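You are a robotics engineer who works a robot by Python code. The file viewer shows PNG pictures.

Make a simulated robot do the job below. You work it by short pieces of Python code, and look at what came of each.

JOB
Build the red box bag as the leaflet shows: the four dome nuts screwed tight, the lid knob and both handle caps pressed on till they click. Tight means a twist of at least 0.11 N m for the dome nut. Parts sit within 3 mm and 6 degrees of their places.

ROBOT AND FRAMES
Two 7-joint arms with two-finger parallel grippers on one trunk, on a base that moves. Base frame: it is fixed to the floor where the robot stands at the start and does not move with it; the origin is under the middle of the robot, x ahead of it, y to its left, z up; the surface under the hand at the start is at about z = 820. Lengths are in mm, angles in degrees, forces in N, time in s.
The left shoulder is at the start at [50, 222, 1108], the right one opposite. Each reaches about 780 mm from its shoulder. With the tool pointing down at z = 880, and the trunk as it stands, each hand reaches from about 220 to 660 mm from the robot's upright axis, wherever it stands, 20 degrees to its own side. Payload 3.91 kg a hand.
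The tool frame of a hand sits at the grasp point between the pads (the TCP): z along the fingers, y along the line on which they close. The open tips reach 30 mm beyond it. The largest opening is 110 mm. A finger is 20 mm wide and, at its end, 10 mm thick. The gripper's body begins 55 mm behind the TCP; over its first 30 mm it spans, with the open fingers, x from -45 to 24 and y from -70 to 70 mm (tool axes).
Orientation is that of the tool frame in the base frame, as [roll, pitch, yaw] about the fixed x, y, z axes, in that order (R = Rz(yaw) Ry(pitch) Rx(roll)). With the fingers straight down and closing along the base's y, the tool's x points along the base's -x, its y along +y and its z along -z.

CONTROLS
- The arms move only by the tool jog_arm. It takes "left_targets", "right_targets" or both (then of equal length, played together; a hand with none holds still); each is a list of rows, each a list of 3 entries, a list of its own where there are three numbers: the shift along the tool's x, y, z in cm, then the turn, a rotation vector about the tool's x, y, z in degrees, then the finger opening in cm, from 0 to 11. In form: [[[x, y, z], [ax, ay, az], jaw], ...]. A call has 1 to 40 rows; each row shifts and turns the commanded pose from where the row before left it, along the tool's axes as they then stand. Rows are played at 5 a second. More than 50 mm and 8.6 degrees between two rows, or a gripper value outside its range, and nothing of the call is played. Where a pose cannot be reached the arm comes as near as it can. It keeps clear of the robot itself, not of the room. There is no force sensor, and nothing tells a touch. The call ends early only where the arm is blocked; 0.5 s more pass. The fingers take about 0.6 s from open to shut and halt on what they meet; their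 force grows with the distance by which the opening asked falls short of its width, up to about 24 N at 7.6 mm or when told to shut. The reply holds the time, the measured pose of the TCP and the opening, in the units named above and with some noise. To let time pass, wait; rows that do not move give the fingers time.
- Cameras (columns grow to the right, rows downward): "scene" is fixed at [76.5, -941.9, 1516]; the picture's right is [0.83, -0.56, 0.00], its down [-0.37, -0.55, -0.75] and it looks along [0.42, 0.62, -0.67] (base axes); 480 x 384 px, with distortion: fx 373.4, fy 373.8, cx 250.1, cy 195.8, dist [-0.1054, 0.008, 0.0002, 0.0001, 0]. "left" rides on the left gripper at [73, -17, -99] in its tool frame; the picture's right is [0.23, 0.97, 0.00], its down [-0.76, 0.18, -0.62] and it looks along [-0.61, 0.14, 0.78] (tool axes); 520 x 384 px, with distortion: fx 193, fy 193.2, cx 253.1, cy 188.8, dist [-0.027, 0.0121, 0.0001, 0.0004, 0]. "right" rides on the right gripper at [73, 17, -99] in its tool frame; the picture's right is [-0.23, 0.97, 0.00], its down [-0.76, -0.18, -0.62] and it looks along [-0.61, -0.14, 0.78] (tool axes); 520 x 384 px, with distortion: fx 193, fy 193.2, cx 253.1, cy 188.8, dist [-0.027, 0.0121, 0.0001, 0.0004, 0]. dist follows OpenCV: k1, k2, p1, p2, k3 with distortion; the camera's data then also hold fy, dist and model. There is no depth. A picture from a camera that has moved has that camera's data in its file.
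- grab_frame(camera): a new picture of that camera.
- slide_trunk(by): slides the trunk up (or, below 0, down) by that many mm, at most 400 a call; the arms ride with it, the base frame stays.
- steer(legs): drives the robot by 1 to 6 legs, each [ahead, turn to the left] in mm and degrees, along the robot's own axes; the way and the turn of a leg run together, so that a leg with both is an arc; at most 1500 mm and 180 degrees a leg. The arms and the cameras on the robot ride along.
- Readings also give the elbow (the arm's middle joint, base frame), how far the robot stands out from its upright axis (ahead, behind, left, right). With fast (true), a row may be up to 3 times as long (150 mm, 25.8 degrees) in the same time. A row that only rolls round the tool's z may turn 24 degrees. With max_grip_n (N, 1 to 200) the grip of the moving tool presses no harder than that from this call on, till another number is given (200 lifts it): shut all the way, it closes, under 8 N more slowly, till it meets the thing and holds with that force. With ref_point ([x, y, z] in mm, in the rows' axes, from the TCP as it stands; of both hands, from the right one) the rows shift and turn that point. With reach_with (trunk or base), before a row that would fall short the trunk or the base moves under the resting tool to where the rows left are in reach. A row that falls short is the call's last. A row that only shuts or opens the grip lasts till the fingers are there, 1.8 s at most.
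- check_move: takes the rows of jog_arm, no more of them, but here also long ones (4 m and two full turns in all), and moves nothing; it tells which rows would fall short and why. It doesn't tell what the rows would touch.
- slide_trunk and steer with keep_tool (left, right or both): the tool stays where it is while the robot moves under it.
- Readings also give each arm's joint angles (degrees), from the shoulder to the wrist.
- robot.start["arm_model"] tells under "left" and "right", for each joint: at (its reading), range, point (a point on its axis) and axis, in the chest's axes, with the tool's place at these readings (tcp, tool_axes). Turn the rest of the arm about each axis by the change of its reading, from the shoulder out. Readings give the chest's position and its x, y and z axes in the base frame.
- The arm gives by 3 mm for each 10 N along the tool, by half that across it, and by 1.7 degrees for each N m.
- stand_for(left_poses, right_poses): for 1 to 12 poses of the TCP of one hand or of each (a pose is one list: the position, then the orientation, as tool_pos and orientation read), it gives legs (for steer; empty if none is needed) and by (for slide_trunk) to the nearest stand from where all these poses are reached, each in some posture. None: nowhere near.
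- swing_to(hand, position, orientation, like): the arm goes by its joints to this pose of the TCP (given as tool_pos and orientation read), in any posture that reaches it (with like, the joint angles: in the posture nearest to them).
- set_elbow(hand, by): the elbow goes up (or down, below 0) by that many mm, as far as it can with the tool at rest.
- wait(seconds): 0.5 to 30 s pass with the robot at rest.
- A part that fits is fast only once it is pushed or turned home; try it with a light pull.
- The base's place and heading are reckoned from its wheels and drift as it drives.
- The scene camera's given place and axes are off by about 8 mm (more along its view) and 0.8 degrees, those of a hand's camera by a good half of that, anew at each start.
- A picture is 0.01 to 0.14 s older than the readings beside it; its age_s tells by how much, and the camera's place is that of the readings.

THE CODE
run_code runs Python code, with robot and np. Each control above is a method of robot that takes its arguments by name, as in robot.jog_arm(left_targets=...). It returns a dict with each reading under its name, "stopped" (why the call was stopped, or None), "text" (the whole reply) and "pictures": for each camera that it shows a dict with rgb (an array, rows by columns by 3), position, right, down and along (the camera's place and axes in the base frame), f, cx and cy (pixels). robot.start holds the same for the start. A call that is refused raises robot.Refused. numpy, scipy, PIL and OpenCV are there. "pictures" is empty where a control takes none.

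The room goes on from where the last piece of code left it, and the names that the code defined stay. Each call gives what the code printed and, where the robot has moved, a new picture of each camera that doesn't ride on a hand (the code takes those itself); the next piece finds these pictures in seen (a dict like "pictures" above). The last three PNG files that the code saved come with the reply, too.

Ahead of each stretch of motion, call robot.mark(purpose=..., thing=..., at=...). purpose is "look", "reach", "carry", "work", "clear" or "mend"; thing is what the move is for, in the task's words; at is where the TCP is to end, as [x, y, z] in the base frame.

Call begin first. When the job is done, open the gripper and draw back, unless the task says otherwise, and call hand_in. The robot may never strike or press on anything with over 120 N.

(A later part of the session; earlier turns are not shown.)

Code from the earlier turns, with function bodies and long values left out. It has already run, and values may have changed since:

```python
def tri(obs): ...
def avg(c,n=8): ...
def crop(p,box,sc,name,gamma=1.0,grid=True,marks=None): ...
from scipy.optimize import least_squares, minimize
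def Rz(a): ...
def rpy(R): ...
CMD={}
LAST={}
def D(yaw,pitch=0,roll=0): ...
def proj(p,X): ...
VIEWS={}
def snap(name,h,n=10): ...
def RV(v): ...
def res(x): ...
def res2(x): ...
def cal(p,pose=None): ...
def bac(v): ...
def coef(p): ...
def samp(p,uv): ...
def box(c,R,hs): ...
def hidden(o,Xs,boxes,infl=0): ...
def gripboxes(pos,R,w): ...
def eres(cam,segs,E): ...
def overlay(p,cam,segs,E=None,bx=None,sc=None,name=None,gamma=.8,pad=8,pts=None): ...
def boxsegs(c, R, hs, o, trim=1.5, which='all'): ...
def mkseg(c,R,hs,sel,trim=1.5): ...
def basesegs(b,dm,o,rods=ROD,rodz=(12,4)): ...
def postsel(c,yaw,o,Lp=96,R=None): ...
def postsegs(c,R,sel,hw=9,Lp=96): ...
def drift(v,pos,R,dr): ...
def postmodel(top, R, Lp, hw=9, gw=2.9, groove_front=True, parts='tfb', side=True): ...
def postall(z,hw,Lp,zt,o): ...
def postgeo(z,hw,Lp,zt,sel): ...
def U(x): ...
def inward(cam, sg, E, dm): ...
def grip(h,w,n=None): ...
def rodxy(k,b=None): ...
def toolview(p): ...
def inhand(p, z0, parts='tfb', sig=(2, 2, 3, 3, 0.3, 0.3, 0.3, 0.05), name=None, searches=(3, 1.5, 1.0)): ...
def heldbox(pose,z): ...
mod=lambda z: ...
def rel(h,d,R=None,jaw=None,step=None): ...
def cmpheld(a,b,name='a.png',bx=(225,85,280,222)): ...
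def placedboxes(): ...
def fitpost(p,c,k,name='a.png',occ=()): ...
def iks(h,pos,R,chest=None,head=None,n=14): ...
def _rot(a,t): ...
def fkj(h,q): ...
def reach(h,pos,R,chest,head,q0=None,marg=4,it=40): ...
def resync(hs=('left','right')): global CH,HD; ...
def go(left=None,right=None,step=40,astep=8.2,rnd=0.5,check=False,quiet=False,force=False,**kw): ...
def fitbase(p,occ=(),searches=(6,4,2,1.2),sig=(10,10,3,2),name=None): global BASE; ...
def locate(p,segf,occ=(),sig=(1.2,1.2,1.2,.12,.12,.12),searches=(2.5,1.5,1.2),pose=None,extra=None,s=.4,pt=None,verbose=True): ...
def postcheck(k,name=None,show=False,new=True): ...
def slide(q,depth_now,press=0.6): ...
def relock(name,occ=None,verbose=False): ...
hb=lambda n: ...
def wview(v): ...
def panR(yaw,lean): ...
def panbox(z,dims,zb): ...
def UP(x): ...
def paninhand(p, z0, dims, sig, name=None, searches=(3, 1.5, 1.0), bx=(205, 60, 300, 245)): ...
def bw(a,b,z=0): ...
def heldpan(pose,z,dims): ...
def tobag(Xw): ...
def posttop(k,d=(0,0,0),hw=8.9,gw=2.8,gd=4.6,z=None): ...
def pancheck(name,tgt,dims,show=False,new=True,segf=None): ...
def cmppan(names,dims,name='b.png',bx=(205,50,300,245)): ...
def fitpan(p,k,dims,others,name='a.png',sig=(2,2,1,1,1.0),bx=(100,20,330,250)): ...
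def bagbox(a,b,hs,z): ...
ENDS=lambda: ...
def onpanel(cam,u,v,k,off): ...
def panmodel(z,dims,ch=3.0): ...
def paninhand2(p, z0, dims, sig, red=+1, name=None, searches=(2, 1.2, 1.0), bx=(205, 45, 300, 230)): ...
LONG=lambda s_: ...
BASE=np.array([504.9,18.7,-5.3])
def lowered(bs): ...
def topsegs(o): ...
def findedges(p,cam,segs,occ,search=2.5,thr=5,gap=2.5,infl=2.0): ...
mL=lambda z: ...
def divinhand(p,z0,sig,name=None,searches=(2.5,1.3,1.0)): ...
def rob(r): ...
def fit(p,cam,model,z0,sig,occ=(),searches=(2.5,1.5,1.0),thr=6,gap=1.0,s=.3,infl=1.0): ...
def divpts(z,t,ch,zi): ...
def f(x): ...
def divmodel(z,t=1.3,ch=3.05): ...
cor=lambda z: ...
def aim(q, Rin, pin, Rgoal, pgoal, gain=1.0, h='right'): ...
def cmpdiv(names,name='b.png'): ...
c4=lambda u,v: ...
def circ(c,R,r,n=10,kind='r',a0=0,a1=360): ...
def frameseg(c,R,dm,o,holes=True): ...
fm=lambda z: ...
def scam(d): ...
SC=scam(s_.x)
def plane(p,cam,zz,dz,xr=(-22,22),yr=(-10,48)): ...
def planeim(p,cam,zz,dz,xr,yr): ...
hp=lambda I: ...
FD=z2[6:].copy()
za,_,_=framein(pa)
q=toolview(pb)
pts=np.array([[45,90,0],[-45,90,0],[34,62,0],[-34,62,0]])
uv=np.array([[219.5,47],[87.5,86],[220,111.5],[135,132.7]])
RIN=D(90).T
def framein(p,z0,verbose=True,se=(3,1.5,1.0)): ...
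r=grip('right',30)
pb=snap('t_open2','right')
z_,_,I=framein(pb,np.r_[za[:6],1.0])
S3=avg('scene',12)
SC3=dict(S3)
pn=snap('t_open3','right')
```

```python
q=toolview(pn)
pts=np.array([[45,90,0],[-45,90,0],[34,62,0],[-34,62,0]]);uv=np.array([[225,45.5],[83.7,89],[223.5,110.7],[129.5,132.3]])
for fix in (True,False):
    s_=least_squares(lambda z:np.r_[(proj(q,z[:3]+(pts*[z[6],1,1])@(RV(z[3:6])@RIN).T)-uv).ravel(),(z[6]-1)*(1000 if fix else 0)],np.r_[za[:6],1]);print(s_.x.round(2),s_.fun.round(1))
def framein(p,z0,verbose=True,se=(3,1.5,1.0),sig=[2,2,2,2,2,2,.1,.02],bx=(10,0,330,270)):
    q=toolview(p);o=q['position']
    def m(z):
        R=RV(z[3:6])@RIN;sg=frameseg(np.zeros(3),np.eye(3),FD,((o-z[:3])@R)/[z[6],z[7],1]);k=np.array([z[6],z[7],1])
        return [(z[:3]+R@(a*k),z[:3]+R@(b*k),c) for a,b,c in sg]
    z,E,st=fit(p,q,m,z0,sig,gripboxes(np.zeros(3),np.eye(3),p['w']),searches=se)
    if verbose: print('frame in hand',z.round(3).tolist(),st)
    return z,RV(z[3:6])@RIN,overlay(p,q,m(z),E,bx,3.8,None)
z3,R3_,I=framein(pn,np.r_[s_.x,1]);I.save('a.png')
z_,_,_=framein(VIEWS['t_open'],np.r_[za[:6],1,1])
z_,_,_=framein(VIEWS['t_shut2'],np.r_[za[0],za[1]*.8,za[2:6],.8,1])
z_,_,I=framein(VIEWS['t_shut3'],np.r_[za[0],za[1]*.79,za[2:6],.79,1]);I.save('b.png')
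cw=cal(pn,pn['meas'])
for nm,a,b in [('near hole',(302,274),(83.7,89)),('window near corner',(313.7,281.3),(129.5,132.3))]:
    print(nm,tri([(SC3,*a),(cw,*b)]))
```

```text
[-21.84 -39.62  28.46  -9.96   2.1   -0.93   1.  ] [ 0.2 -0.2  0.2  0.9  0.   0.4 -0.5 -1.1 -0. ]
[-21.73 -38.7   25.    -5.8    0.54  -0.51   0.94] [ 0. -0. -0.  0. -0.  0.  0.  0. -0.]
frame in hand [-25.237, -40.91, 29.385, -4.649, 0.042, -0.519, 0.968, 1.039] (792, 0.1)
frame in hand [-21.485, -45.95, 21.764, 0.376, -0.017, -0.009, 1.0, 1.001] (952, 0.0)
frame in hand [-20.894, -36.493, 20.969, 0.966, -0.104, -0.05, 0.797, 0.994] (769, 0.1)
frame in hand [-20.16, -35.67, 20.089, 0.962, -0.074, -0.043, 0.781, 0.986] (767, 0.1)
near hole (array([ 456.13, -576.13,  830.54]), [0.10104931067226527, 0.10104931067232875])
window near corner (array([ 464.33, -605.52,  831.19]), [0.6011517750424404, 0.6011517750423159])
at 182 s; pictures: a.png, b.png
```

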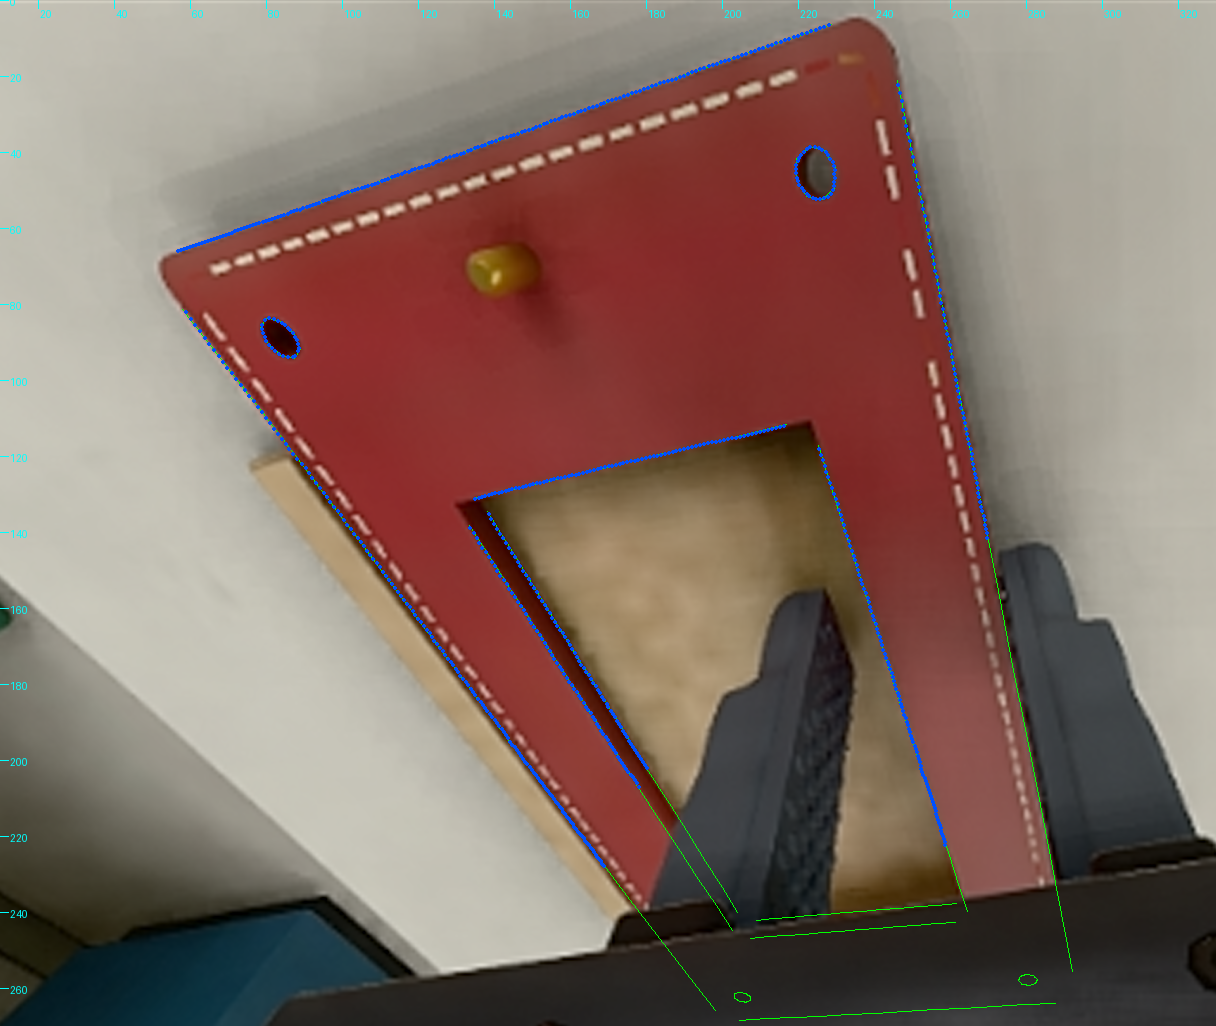

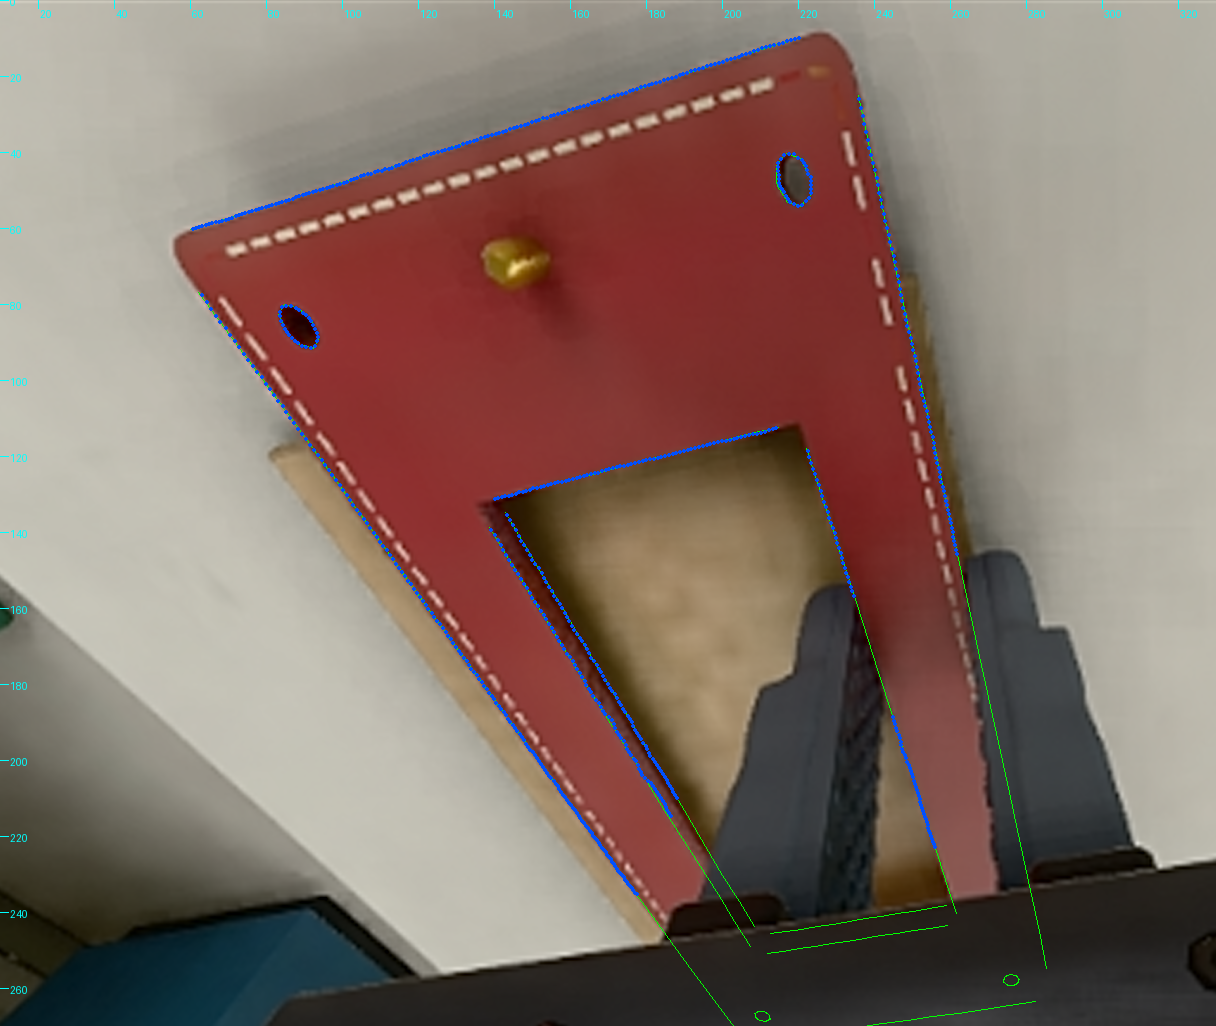

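```python
r=grip('right',50)
def fsig(sx=.1): return [2,2,2,2,2,2,sx,.0005]
pn=snap('t_open4','right')
crop(pn,(10,0,330,270),3.8,'a.png',gamma=.8)
r=robot.wait(seconds=2);LAST.update(r)
pn=snap('t_open5','right')
crop(pn,(10,0,330,270),3.8,'b.png',gamma=.8)
```

```text
right at [ 532.07 -652.07  859.56] rpy [179.66  -0.03  84.82] err [ 0.18 -0.57  1.16] aerr [0.0, -0.34, 0.01] w 49.6 q [88.8, 90.4, -124.3, 91.3, -91.0, 54.2, -68.1]
t 182.2 chest [99.0, -215.8, 1227.7] stopped: None
at 184 s; pictures: scene, a.png, b.png
```

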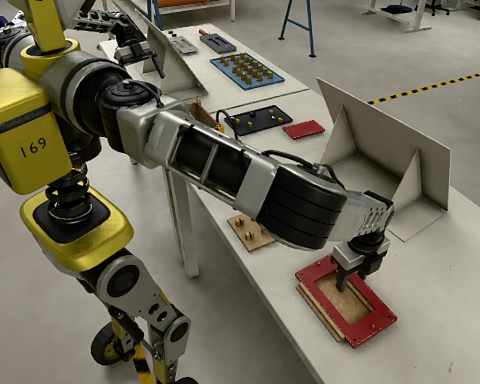

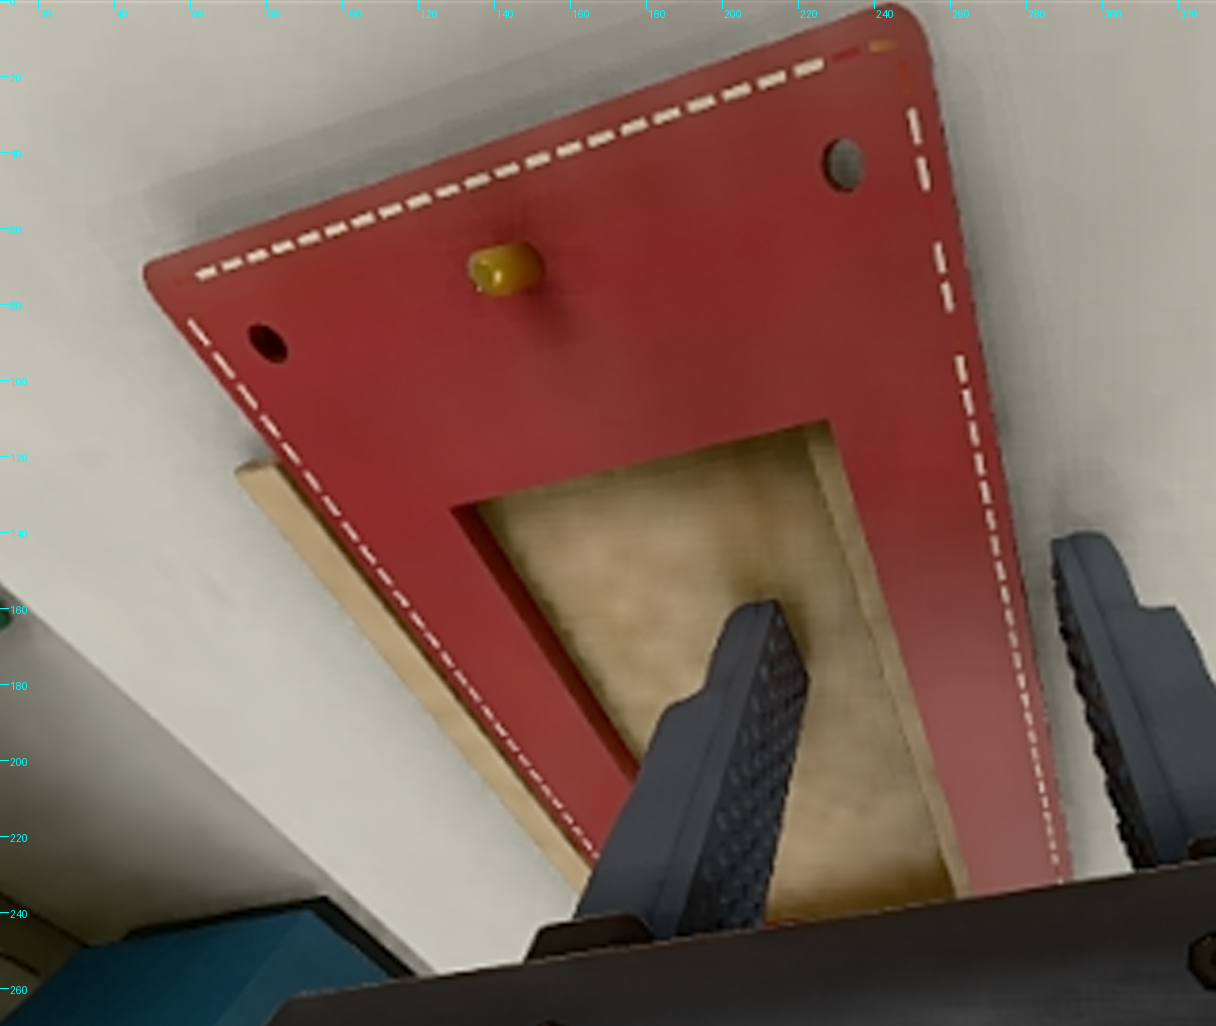

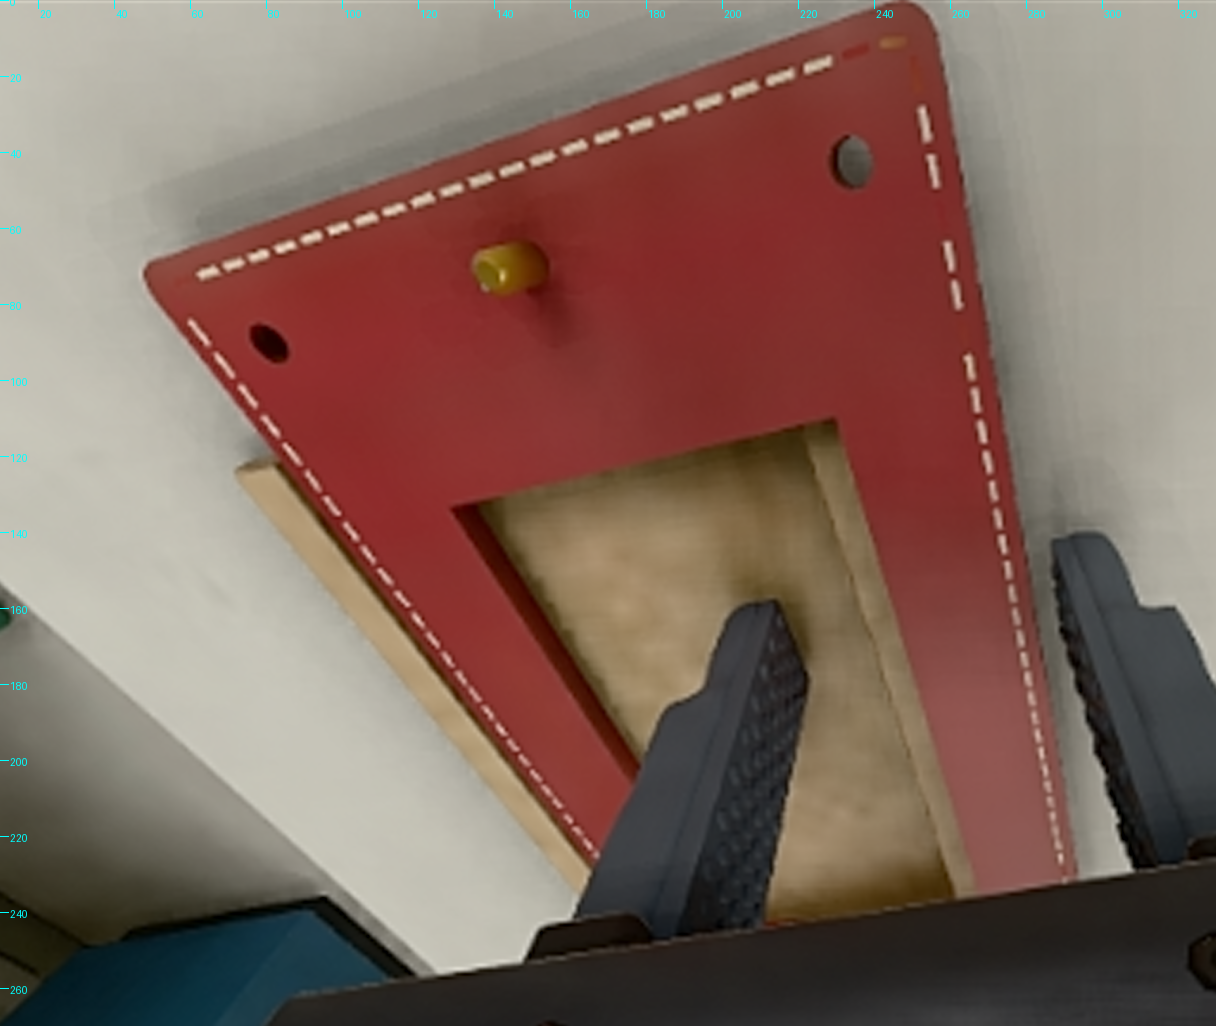

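```python
def ptsinit(p,uv,z0):
    q=toolview(p);pts=np.array([[45,90,0],[-45,90,0],[34,62,0],[-34,62,0]])
    s_=least_squares(lambda z:np.r_[(proj(q,z[:3]+(pts*[z[6],1,1])@(RV(z[3:6])@RIN).T)-np.array(uv)).ravel(),(z-z0)*.01],z0);return np.r_[s_.x,1]
for nm,uv in [('t_open3',[[225,45.5],[83.7,89],[223.5,110.7],[129.5,132.3]]),('t_open4',[[232,43.2],[80.3,90.3],[228,110.3],[128.7,133.5]]),('t_open5',[[234.2,42.6],[80.8,90.3],[230,110],[129,133.5]])]:
    z5,R5_,I=framein(VIEWS[nm],ptsinit(VIEWS[nm],uv,np.r_[za[:6],1]),sig=fsig())
I.save('a.png')
for v in [[57,20,0],[57,20,-6],[34,20,0],[34,20,-6],[-57,20,0],[-57,20,-6]]: print(v,(z5[:3]+R5_@(np.array(v)*[z5[6],1,1])).round(1))
S3=avg('scene',12);crop(S3,(280,235,410,360),8,'b.png',gamma=.7)
```

```text
frame in hand [-21.789, -38.86, 24.957, -4.641, 0.025, -0.518, 0.933, 1.0] (795, 0.1)
frame in hand [-21.81, -37.546, 23.495, -4.614, 0.002, -0.631, 0.986, 1.0] (845, 0.1)
frame in hand [-21.833, -36.934, 23.385, -4.648, -0.074, -0.631, 0.997, 1.0] (846, 0.1)
[57, 20, 0] [-1.2 19.5 18.8]
[57, 20, -6] [-1.2 20.  24.8]
[34, 20, 0] [-1.5 -3.4 20.7]
[34, 20, -6] [-1.5 -2.9 26.7]
[-57, 20, 0] [ -2.5 -93.8  28. ]
[-57, 20, -6] [ -2.5 -93.3  34. ]
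at 184 s; pictures: a.png, b.png
```

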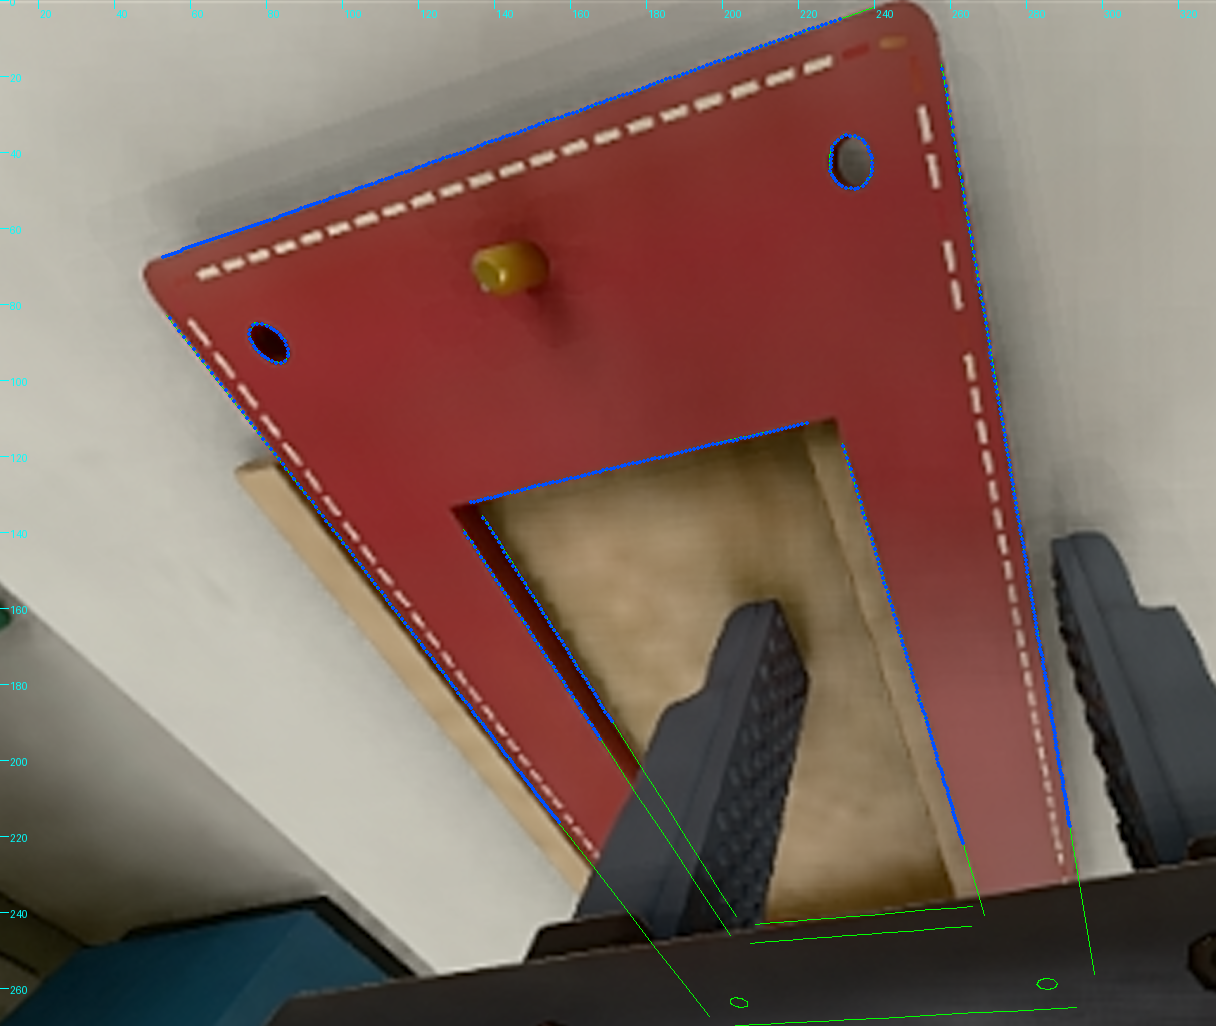

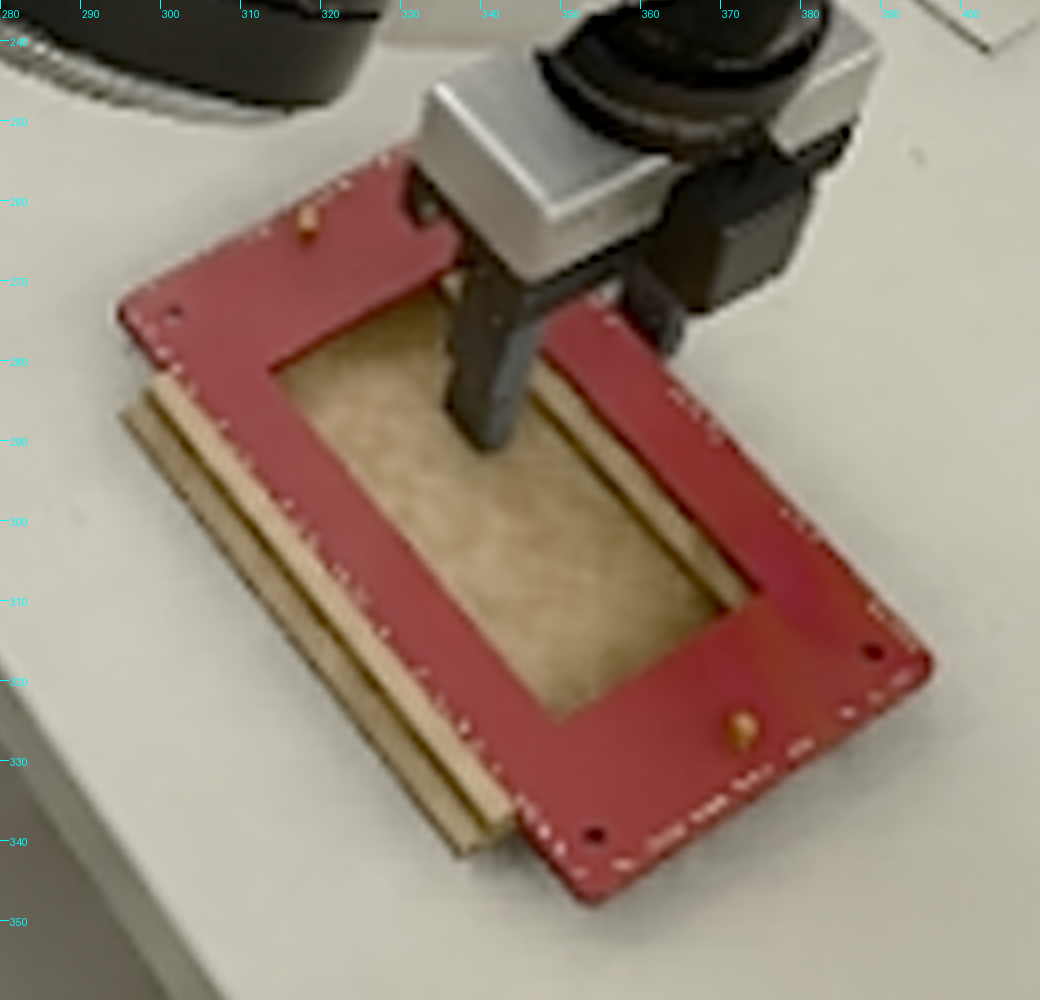

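```python
pc_,Rc=CMD['right']
Rn=Rc@R5_@RIN.T;pnw=pc_+Rc@z5[:3]-Rn@np.array([-12,-45.7,25.])
print(pnw,rpy(Rn),pnw-pc_)
robot.mark(purpose='reach',thing='top frame',at=pnw.round(0).tolist())
go(right=[(pnw+[0,0,.5],Rn,40)],step=7,astep=3,rnd=0)
pa=snap('t_open6','right')
z6,R6_,I=framein(pa,np.r_[-12,-45.7,25.5,0,0,0,1,1],sig=fsig(.01));I.save('a.png')
```

```text
[ 537.49 -661.35  863.61] [175.35   0.1   85.44] [ 5.59 -9.85  5.21]
right at [ 536.72 -660.9   863.82] rpy [175.48  -0.04  85.55] err [-0.77  0.45 -0.3 ] aerr [0.15, 0.12, 0.11] w 40.0 q [89.0, 93.1, -123.3, 92.4, -93.6, 51.4, -69.1]
t 185.1 chest [98.9, -215.8, 1227.7] stopped: None
frame in hand [-11.941, -45.61, 26.26, -0.403, -0.044, 0.094, 0.998, 1.0] (980, 0.1)
at 185 s; pictures: scene, a.png
```

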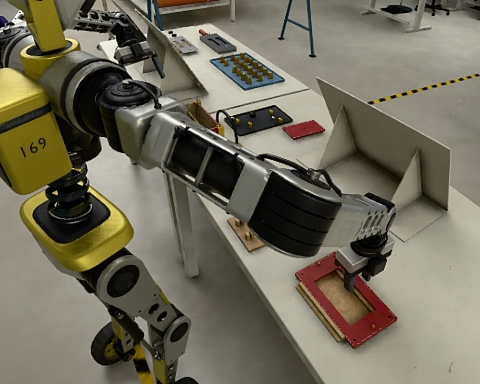

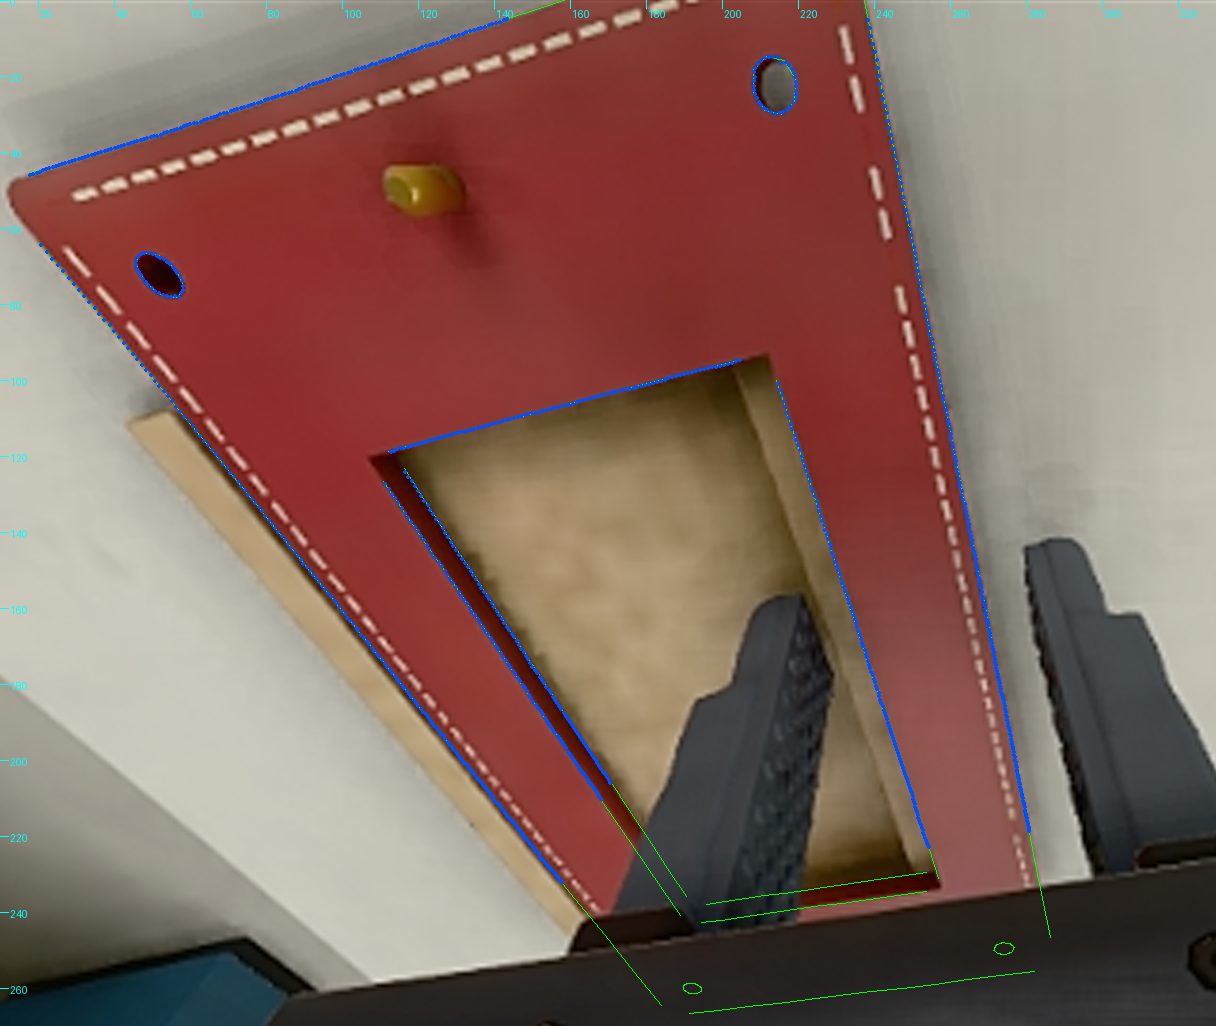

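```python
go(right=[rel('right',CMD['right'][1]@[0,0,.9],jaw=31)],rnd=0,quiet=True)
grip('right',0,5)
LAST.update(robot.wait(seconds=1))
pb=snap('t_shut4','right');print(pb['w'])
def autoframe(p,z0,sxs=np.arange(.76,1.01,.02),**kw):
    best=None
    for sx in sxs:
        z=np.array(z0,float);z[1]=z0[1]/z0[6]*sx;z[6]=sx
        z,R,I=framein(p,z,verbose=False,sig=fsig(.03),**kw)
        q=toolview(p);k=np.array([z[6],1,1]);sg=[(z[:3]+R@(a*k),z[:3]+R@(b*k),c) for a,b,c in frameseg(np.zeros(3),np.eye(3),FD,((q['position']-z[:3])@R)/k)]
        E=findedges(p,q,sg,gripboxes(np.zeros(3),np.eye(3),p['w']),.8,12,1.0,1.0);sc=len(E)
        if best is None or sc>best[0]: best=(sc,z,R,I)
    print('frame in hand',best[1].round(3).tolist(),best[0]);return best[1:]
z7,R7_,I=autoframe(pb,z6,np.arange(.88,1.01,.03));I.save('a.png')
```

```text
right at [ 538.52 -658.84  865.23] rpy [175.47  -0.03  85.61] err [0.96 2.52 2.01] aerr [0.14, 0.1, 0.16] w 22.3 q [88.9, 92.9, -123.2, 92.2, -93.4, 51.5, -69.2]
t 186.9 chest [98.7, -215.6, 1227.7] stopped: None
21.8
frame in hand [-12.073, -42.734, 26.718, -0.635, -0.035, -0.012, 0.926, 1.0] 848
at 188 s; pictures: scene, a.png
```

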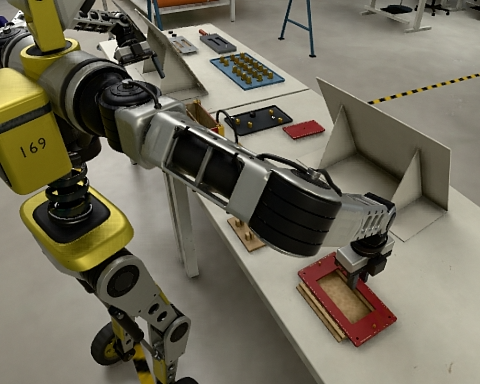

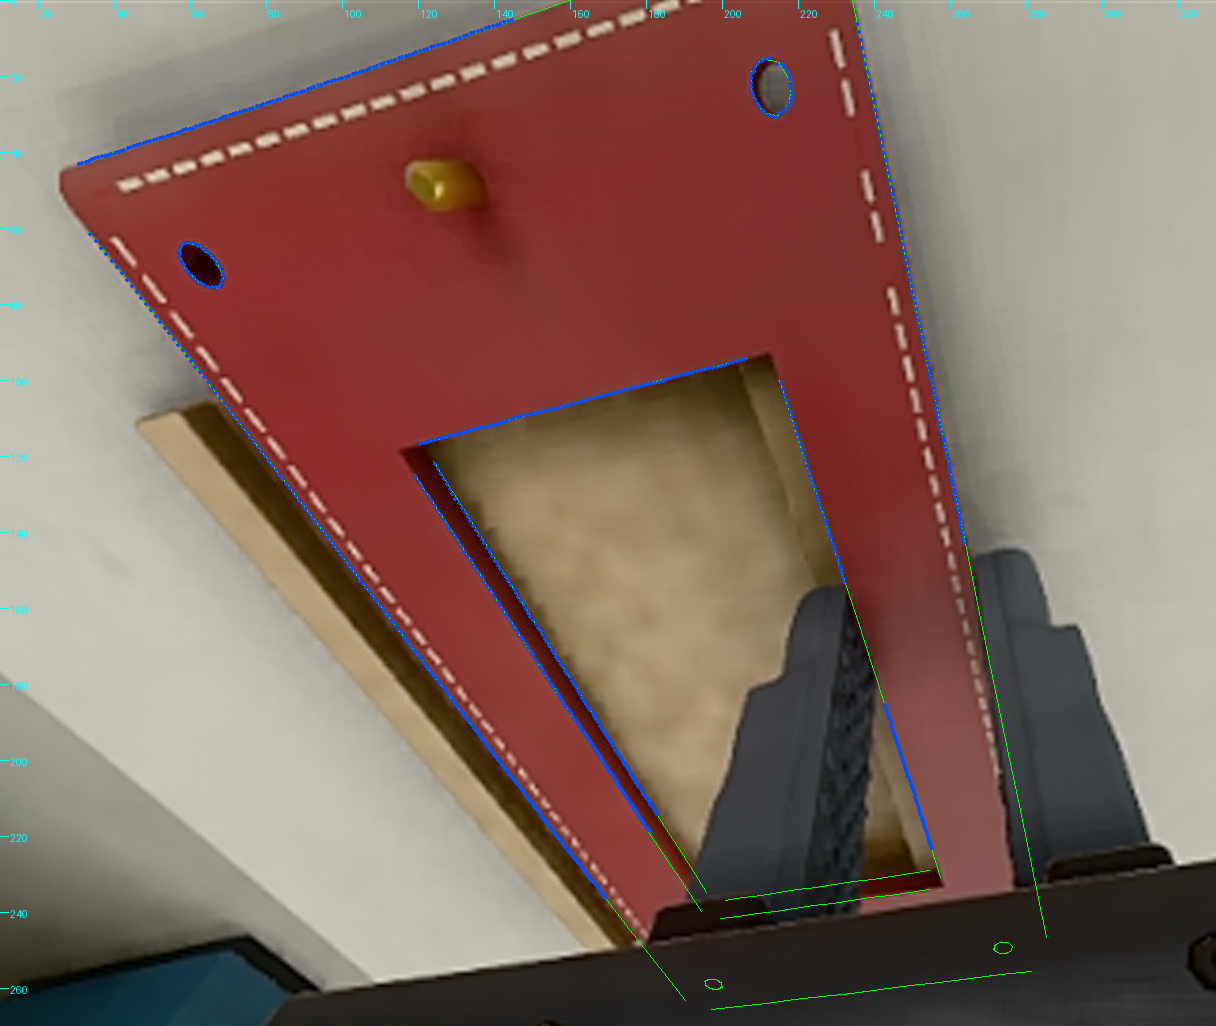

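```python
robot.mark(purpose='carry',thing='top frame',at=[551,27,985])
go(right=[rel('right',[0,0,6]),rel('right',[0,0,22],R=D(85,0,0))],step=6,astep=2,rnd=0)
pb=snap('t_up','right');print(pb['w'])
z8,R8_,I=autoframe(pb,z7,[.9,.93]);I.save('a.png')
```

```text
right at [ 537.01 -661.78  884.6 ] rpy [-179.9    -0.02   85.22] err [-0.54 -0.42 -0.62] aerr [0.03, 0.09, 0.22] w 20.6 q [90.3, 92.8, -120.0, 91.0, -90.5, 60.3, -71.4]
t 189.5 chest [99.0, -215.9, 1227.7] stopped: None
20.6
frame in hand [-12.093, -41.372, 27.006, -0.734, 0.05, 0.001, 0.895, 1.0] 831
at 190 s; pictures: scene, a.png
```

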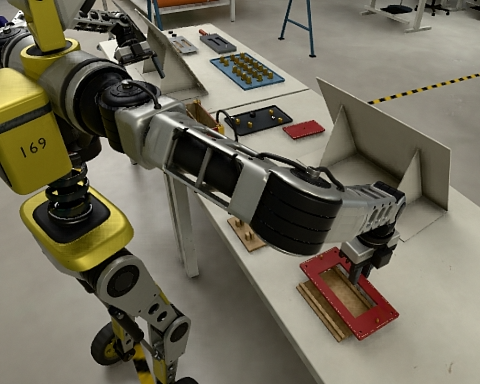

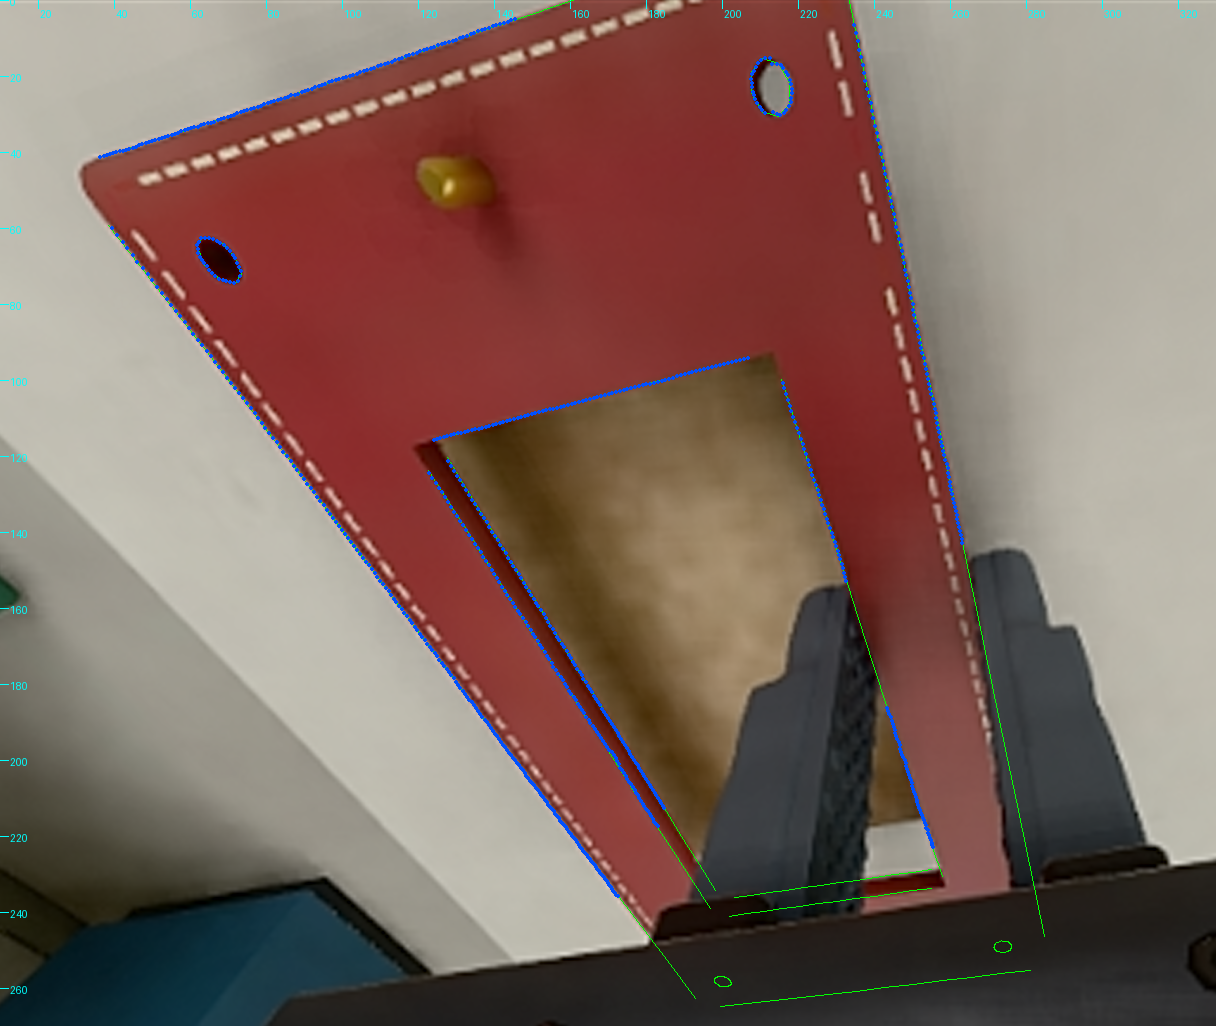

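```python
LAST.update(robot.wait(seconds=1.5))
pb=snap('t_up2','right');print(pb['w'])
z9,R9_,I=autoframe(pb,z8,[.86,.88,.9]);I.save('a.png')
railz=lambda z,R:(z[:3]+R@[45.7*z[6],12,0]).round(2)
print(railz(z7,R7_),railz(z8,R8_),railz(z9,R9_))
```

```text
20.6
frame in hand [-12.103, -41.167, 27.022, -0.73, 0.057, 0.004, 0.893, 1.0] 833
[-0.06 -0.43 26.26] [-0.09 -0.49 26.47] [-0.11 -0.35 26.49]
at 191 s; pictures: scene, a.png
```

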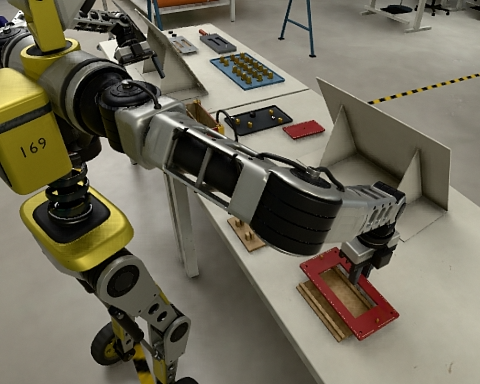

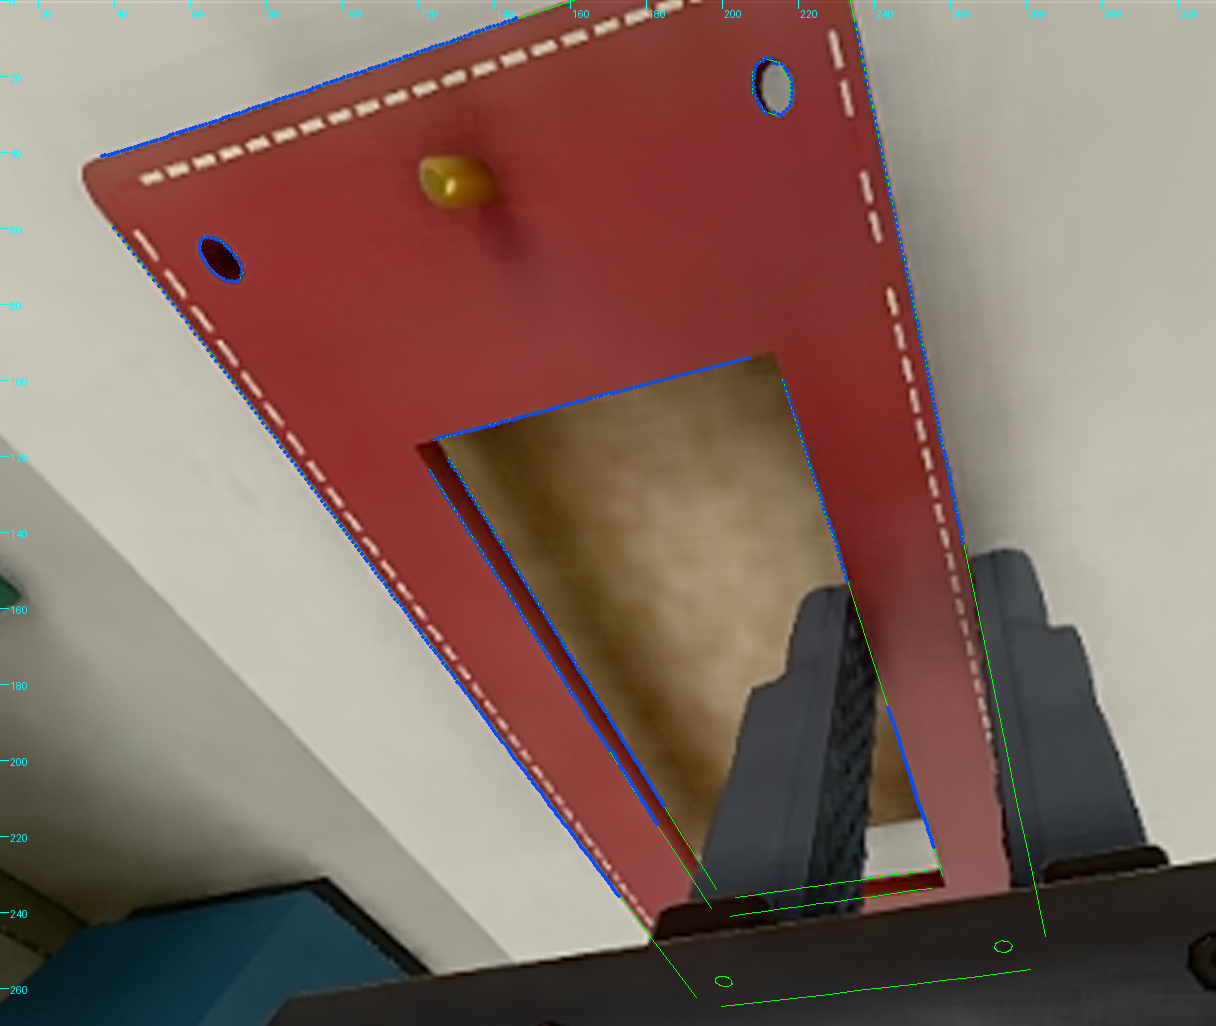

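```python
grip('right',0,3.5)
LAST.update(robot.wait(seconds=1.0))
pb=snap('t_up3','right');print(pb['w'])
z10,R10_,I=autoframe(pb,z9,[.89,.91,.93]);I.save('a.png')
print(railz(z10,R10_))
```

```text
right at [ 536.99 -661.88  884.41] rpy [-179.9    -0.02   85.21] err [-0.57 -0.53 -0.81] aerr [0.02, 0.1, 0.21] w 20.6 q [90.3, 92.8, -120.0, 91.0, -90.5, 60.3, -71.4]
t 191.3 chest [99.0, -215.9, 1227.7] stopped: None
20.6
frame in hand [-12.108, -41.156, 27.035, -0.724, 0.054, 0.003, 0.893, 1.001] 823
[-0.11 -0.35 26.51]
at 192 s; pictures: scene, a.png
```

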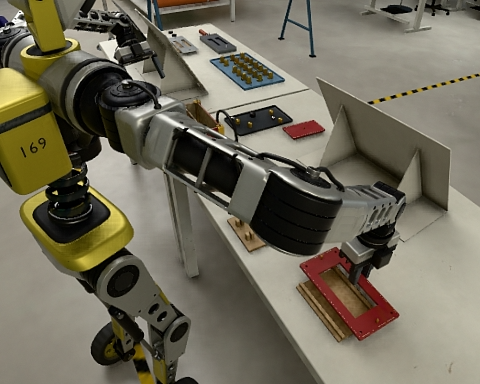

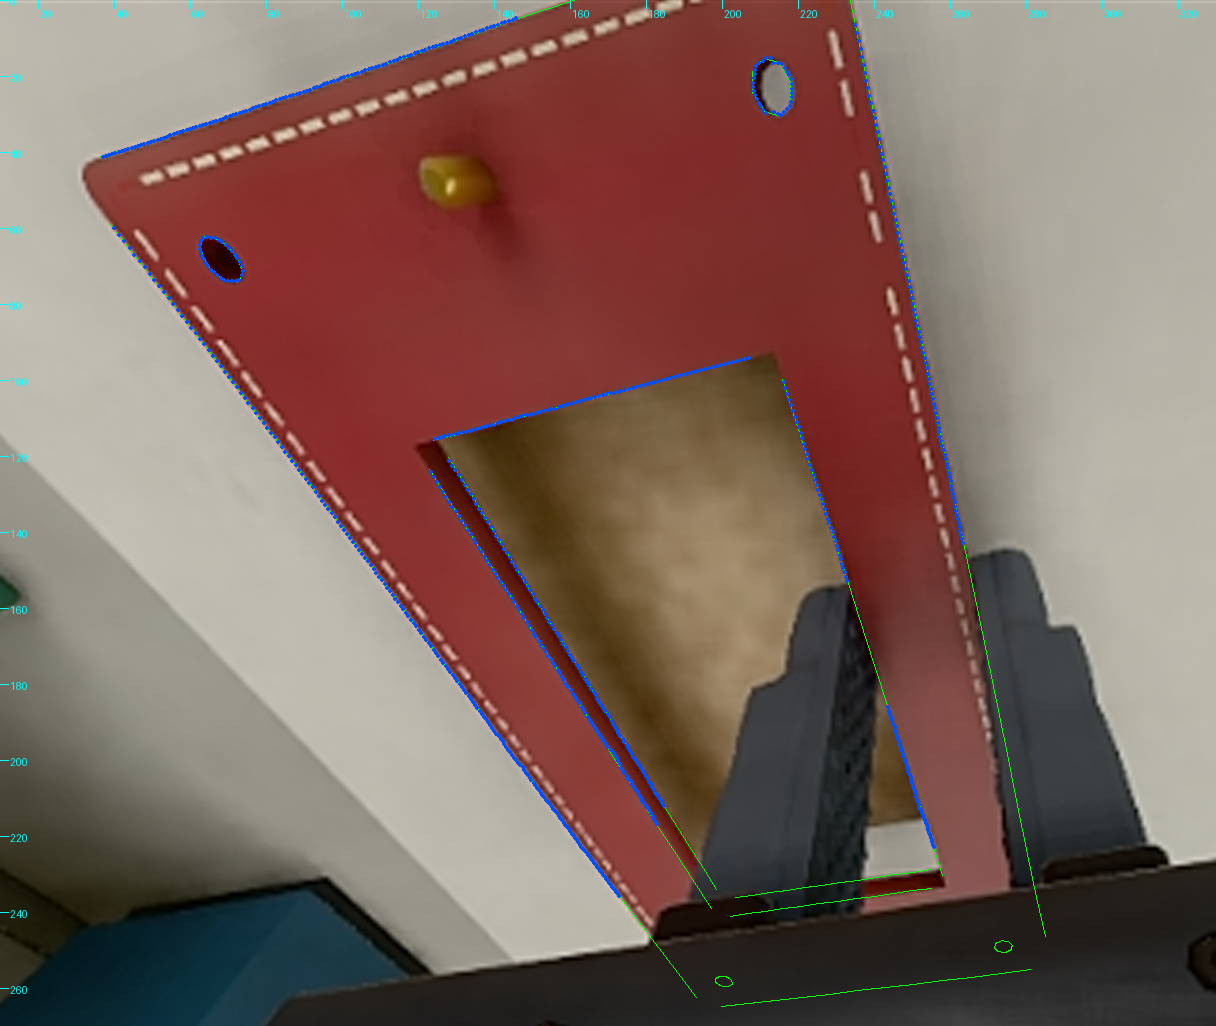

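```python
zf,Rf=z10,R10_
pin=zf[:3]+Rf@[45*zf[6],0,-6]
Rg=Rz(BASE[2])@RV([0,3,0]);Rn=Rg@Rf.T;ZT=941.5
pn_=bw(45,0,ZT+12)-Rn@pin;print(pn_,rpy(Rn))
path=[rel('right',[0,6,30],step=15),((538,-590,975),None,None,25),((543,-400,1000),Rn,None,35),((549,-60,1002),Rn,None,35),(pn_+[0,-12,12],Rn,None,22),(pn_,Rn,None,10)]
go(right=path,check=True)
robot.mark(purpose='carry',thing='top frame',at=pn_.round(0).tolist())
go(right=path,max_grip_n=5)
p=snap('t_h2','right');pl=snap('t_L2','left')
zf,Rf,I=autoframe(p,zf,[.87,.89]);print(railz(zf,Rf))
crop(p,(0,0,400,270),3.4,'a.png',gamma=.7)
crop(pl,(0,0,520,384),2.6,'b.png',gamma=.8)
```

```text
[553.83  26.35 985.89] [-176.28    0.05   84.71]
28 rows; every row is in reach
right at [555.38  26.38 985.24] rpy [-176.23    0.     84.7 ] err [ 1.55  0.03 -0.65] aerr [0.06, 0.04, -0.01] w 20.6 q [87.1, -18.5, -100.2, 34.6, -80.3, 83.5, -16.7]
t 198.3 chest [98.9, -215.6, 1228.6] stopped: None
frame in hand [-12.116, -41.224, 26.903, -0.776, -0.011, -0.002, 0.893, 1.001] 780
[-0.12 -0.43 26.35]
at 198 s; pictures: scene, a.png, b.png
```

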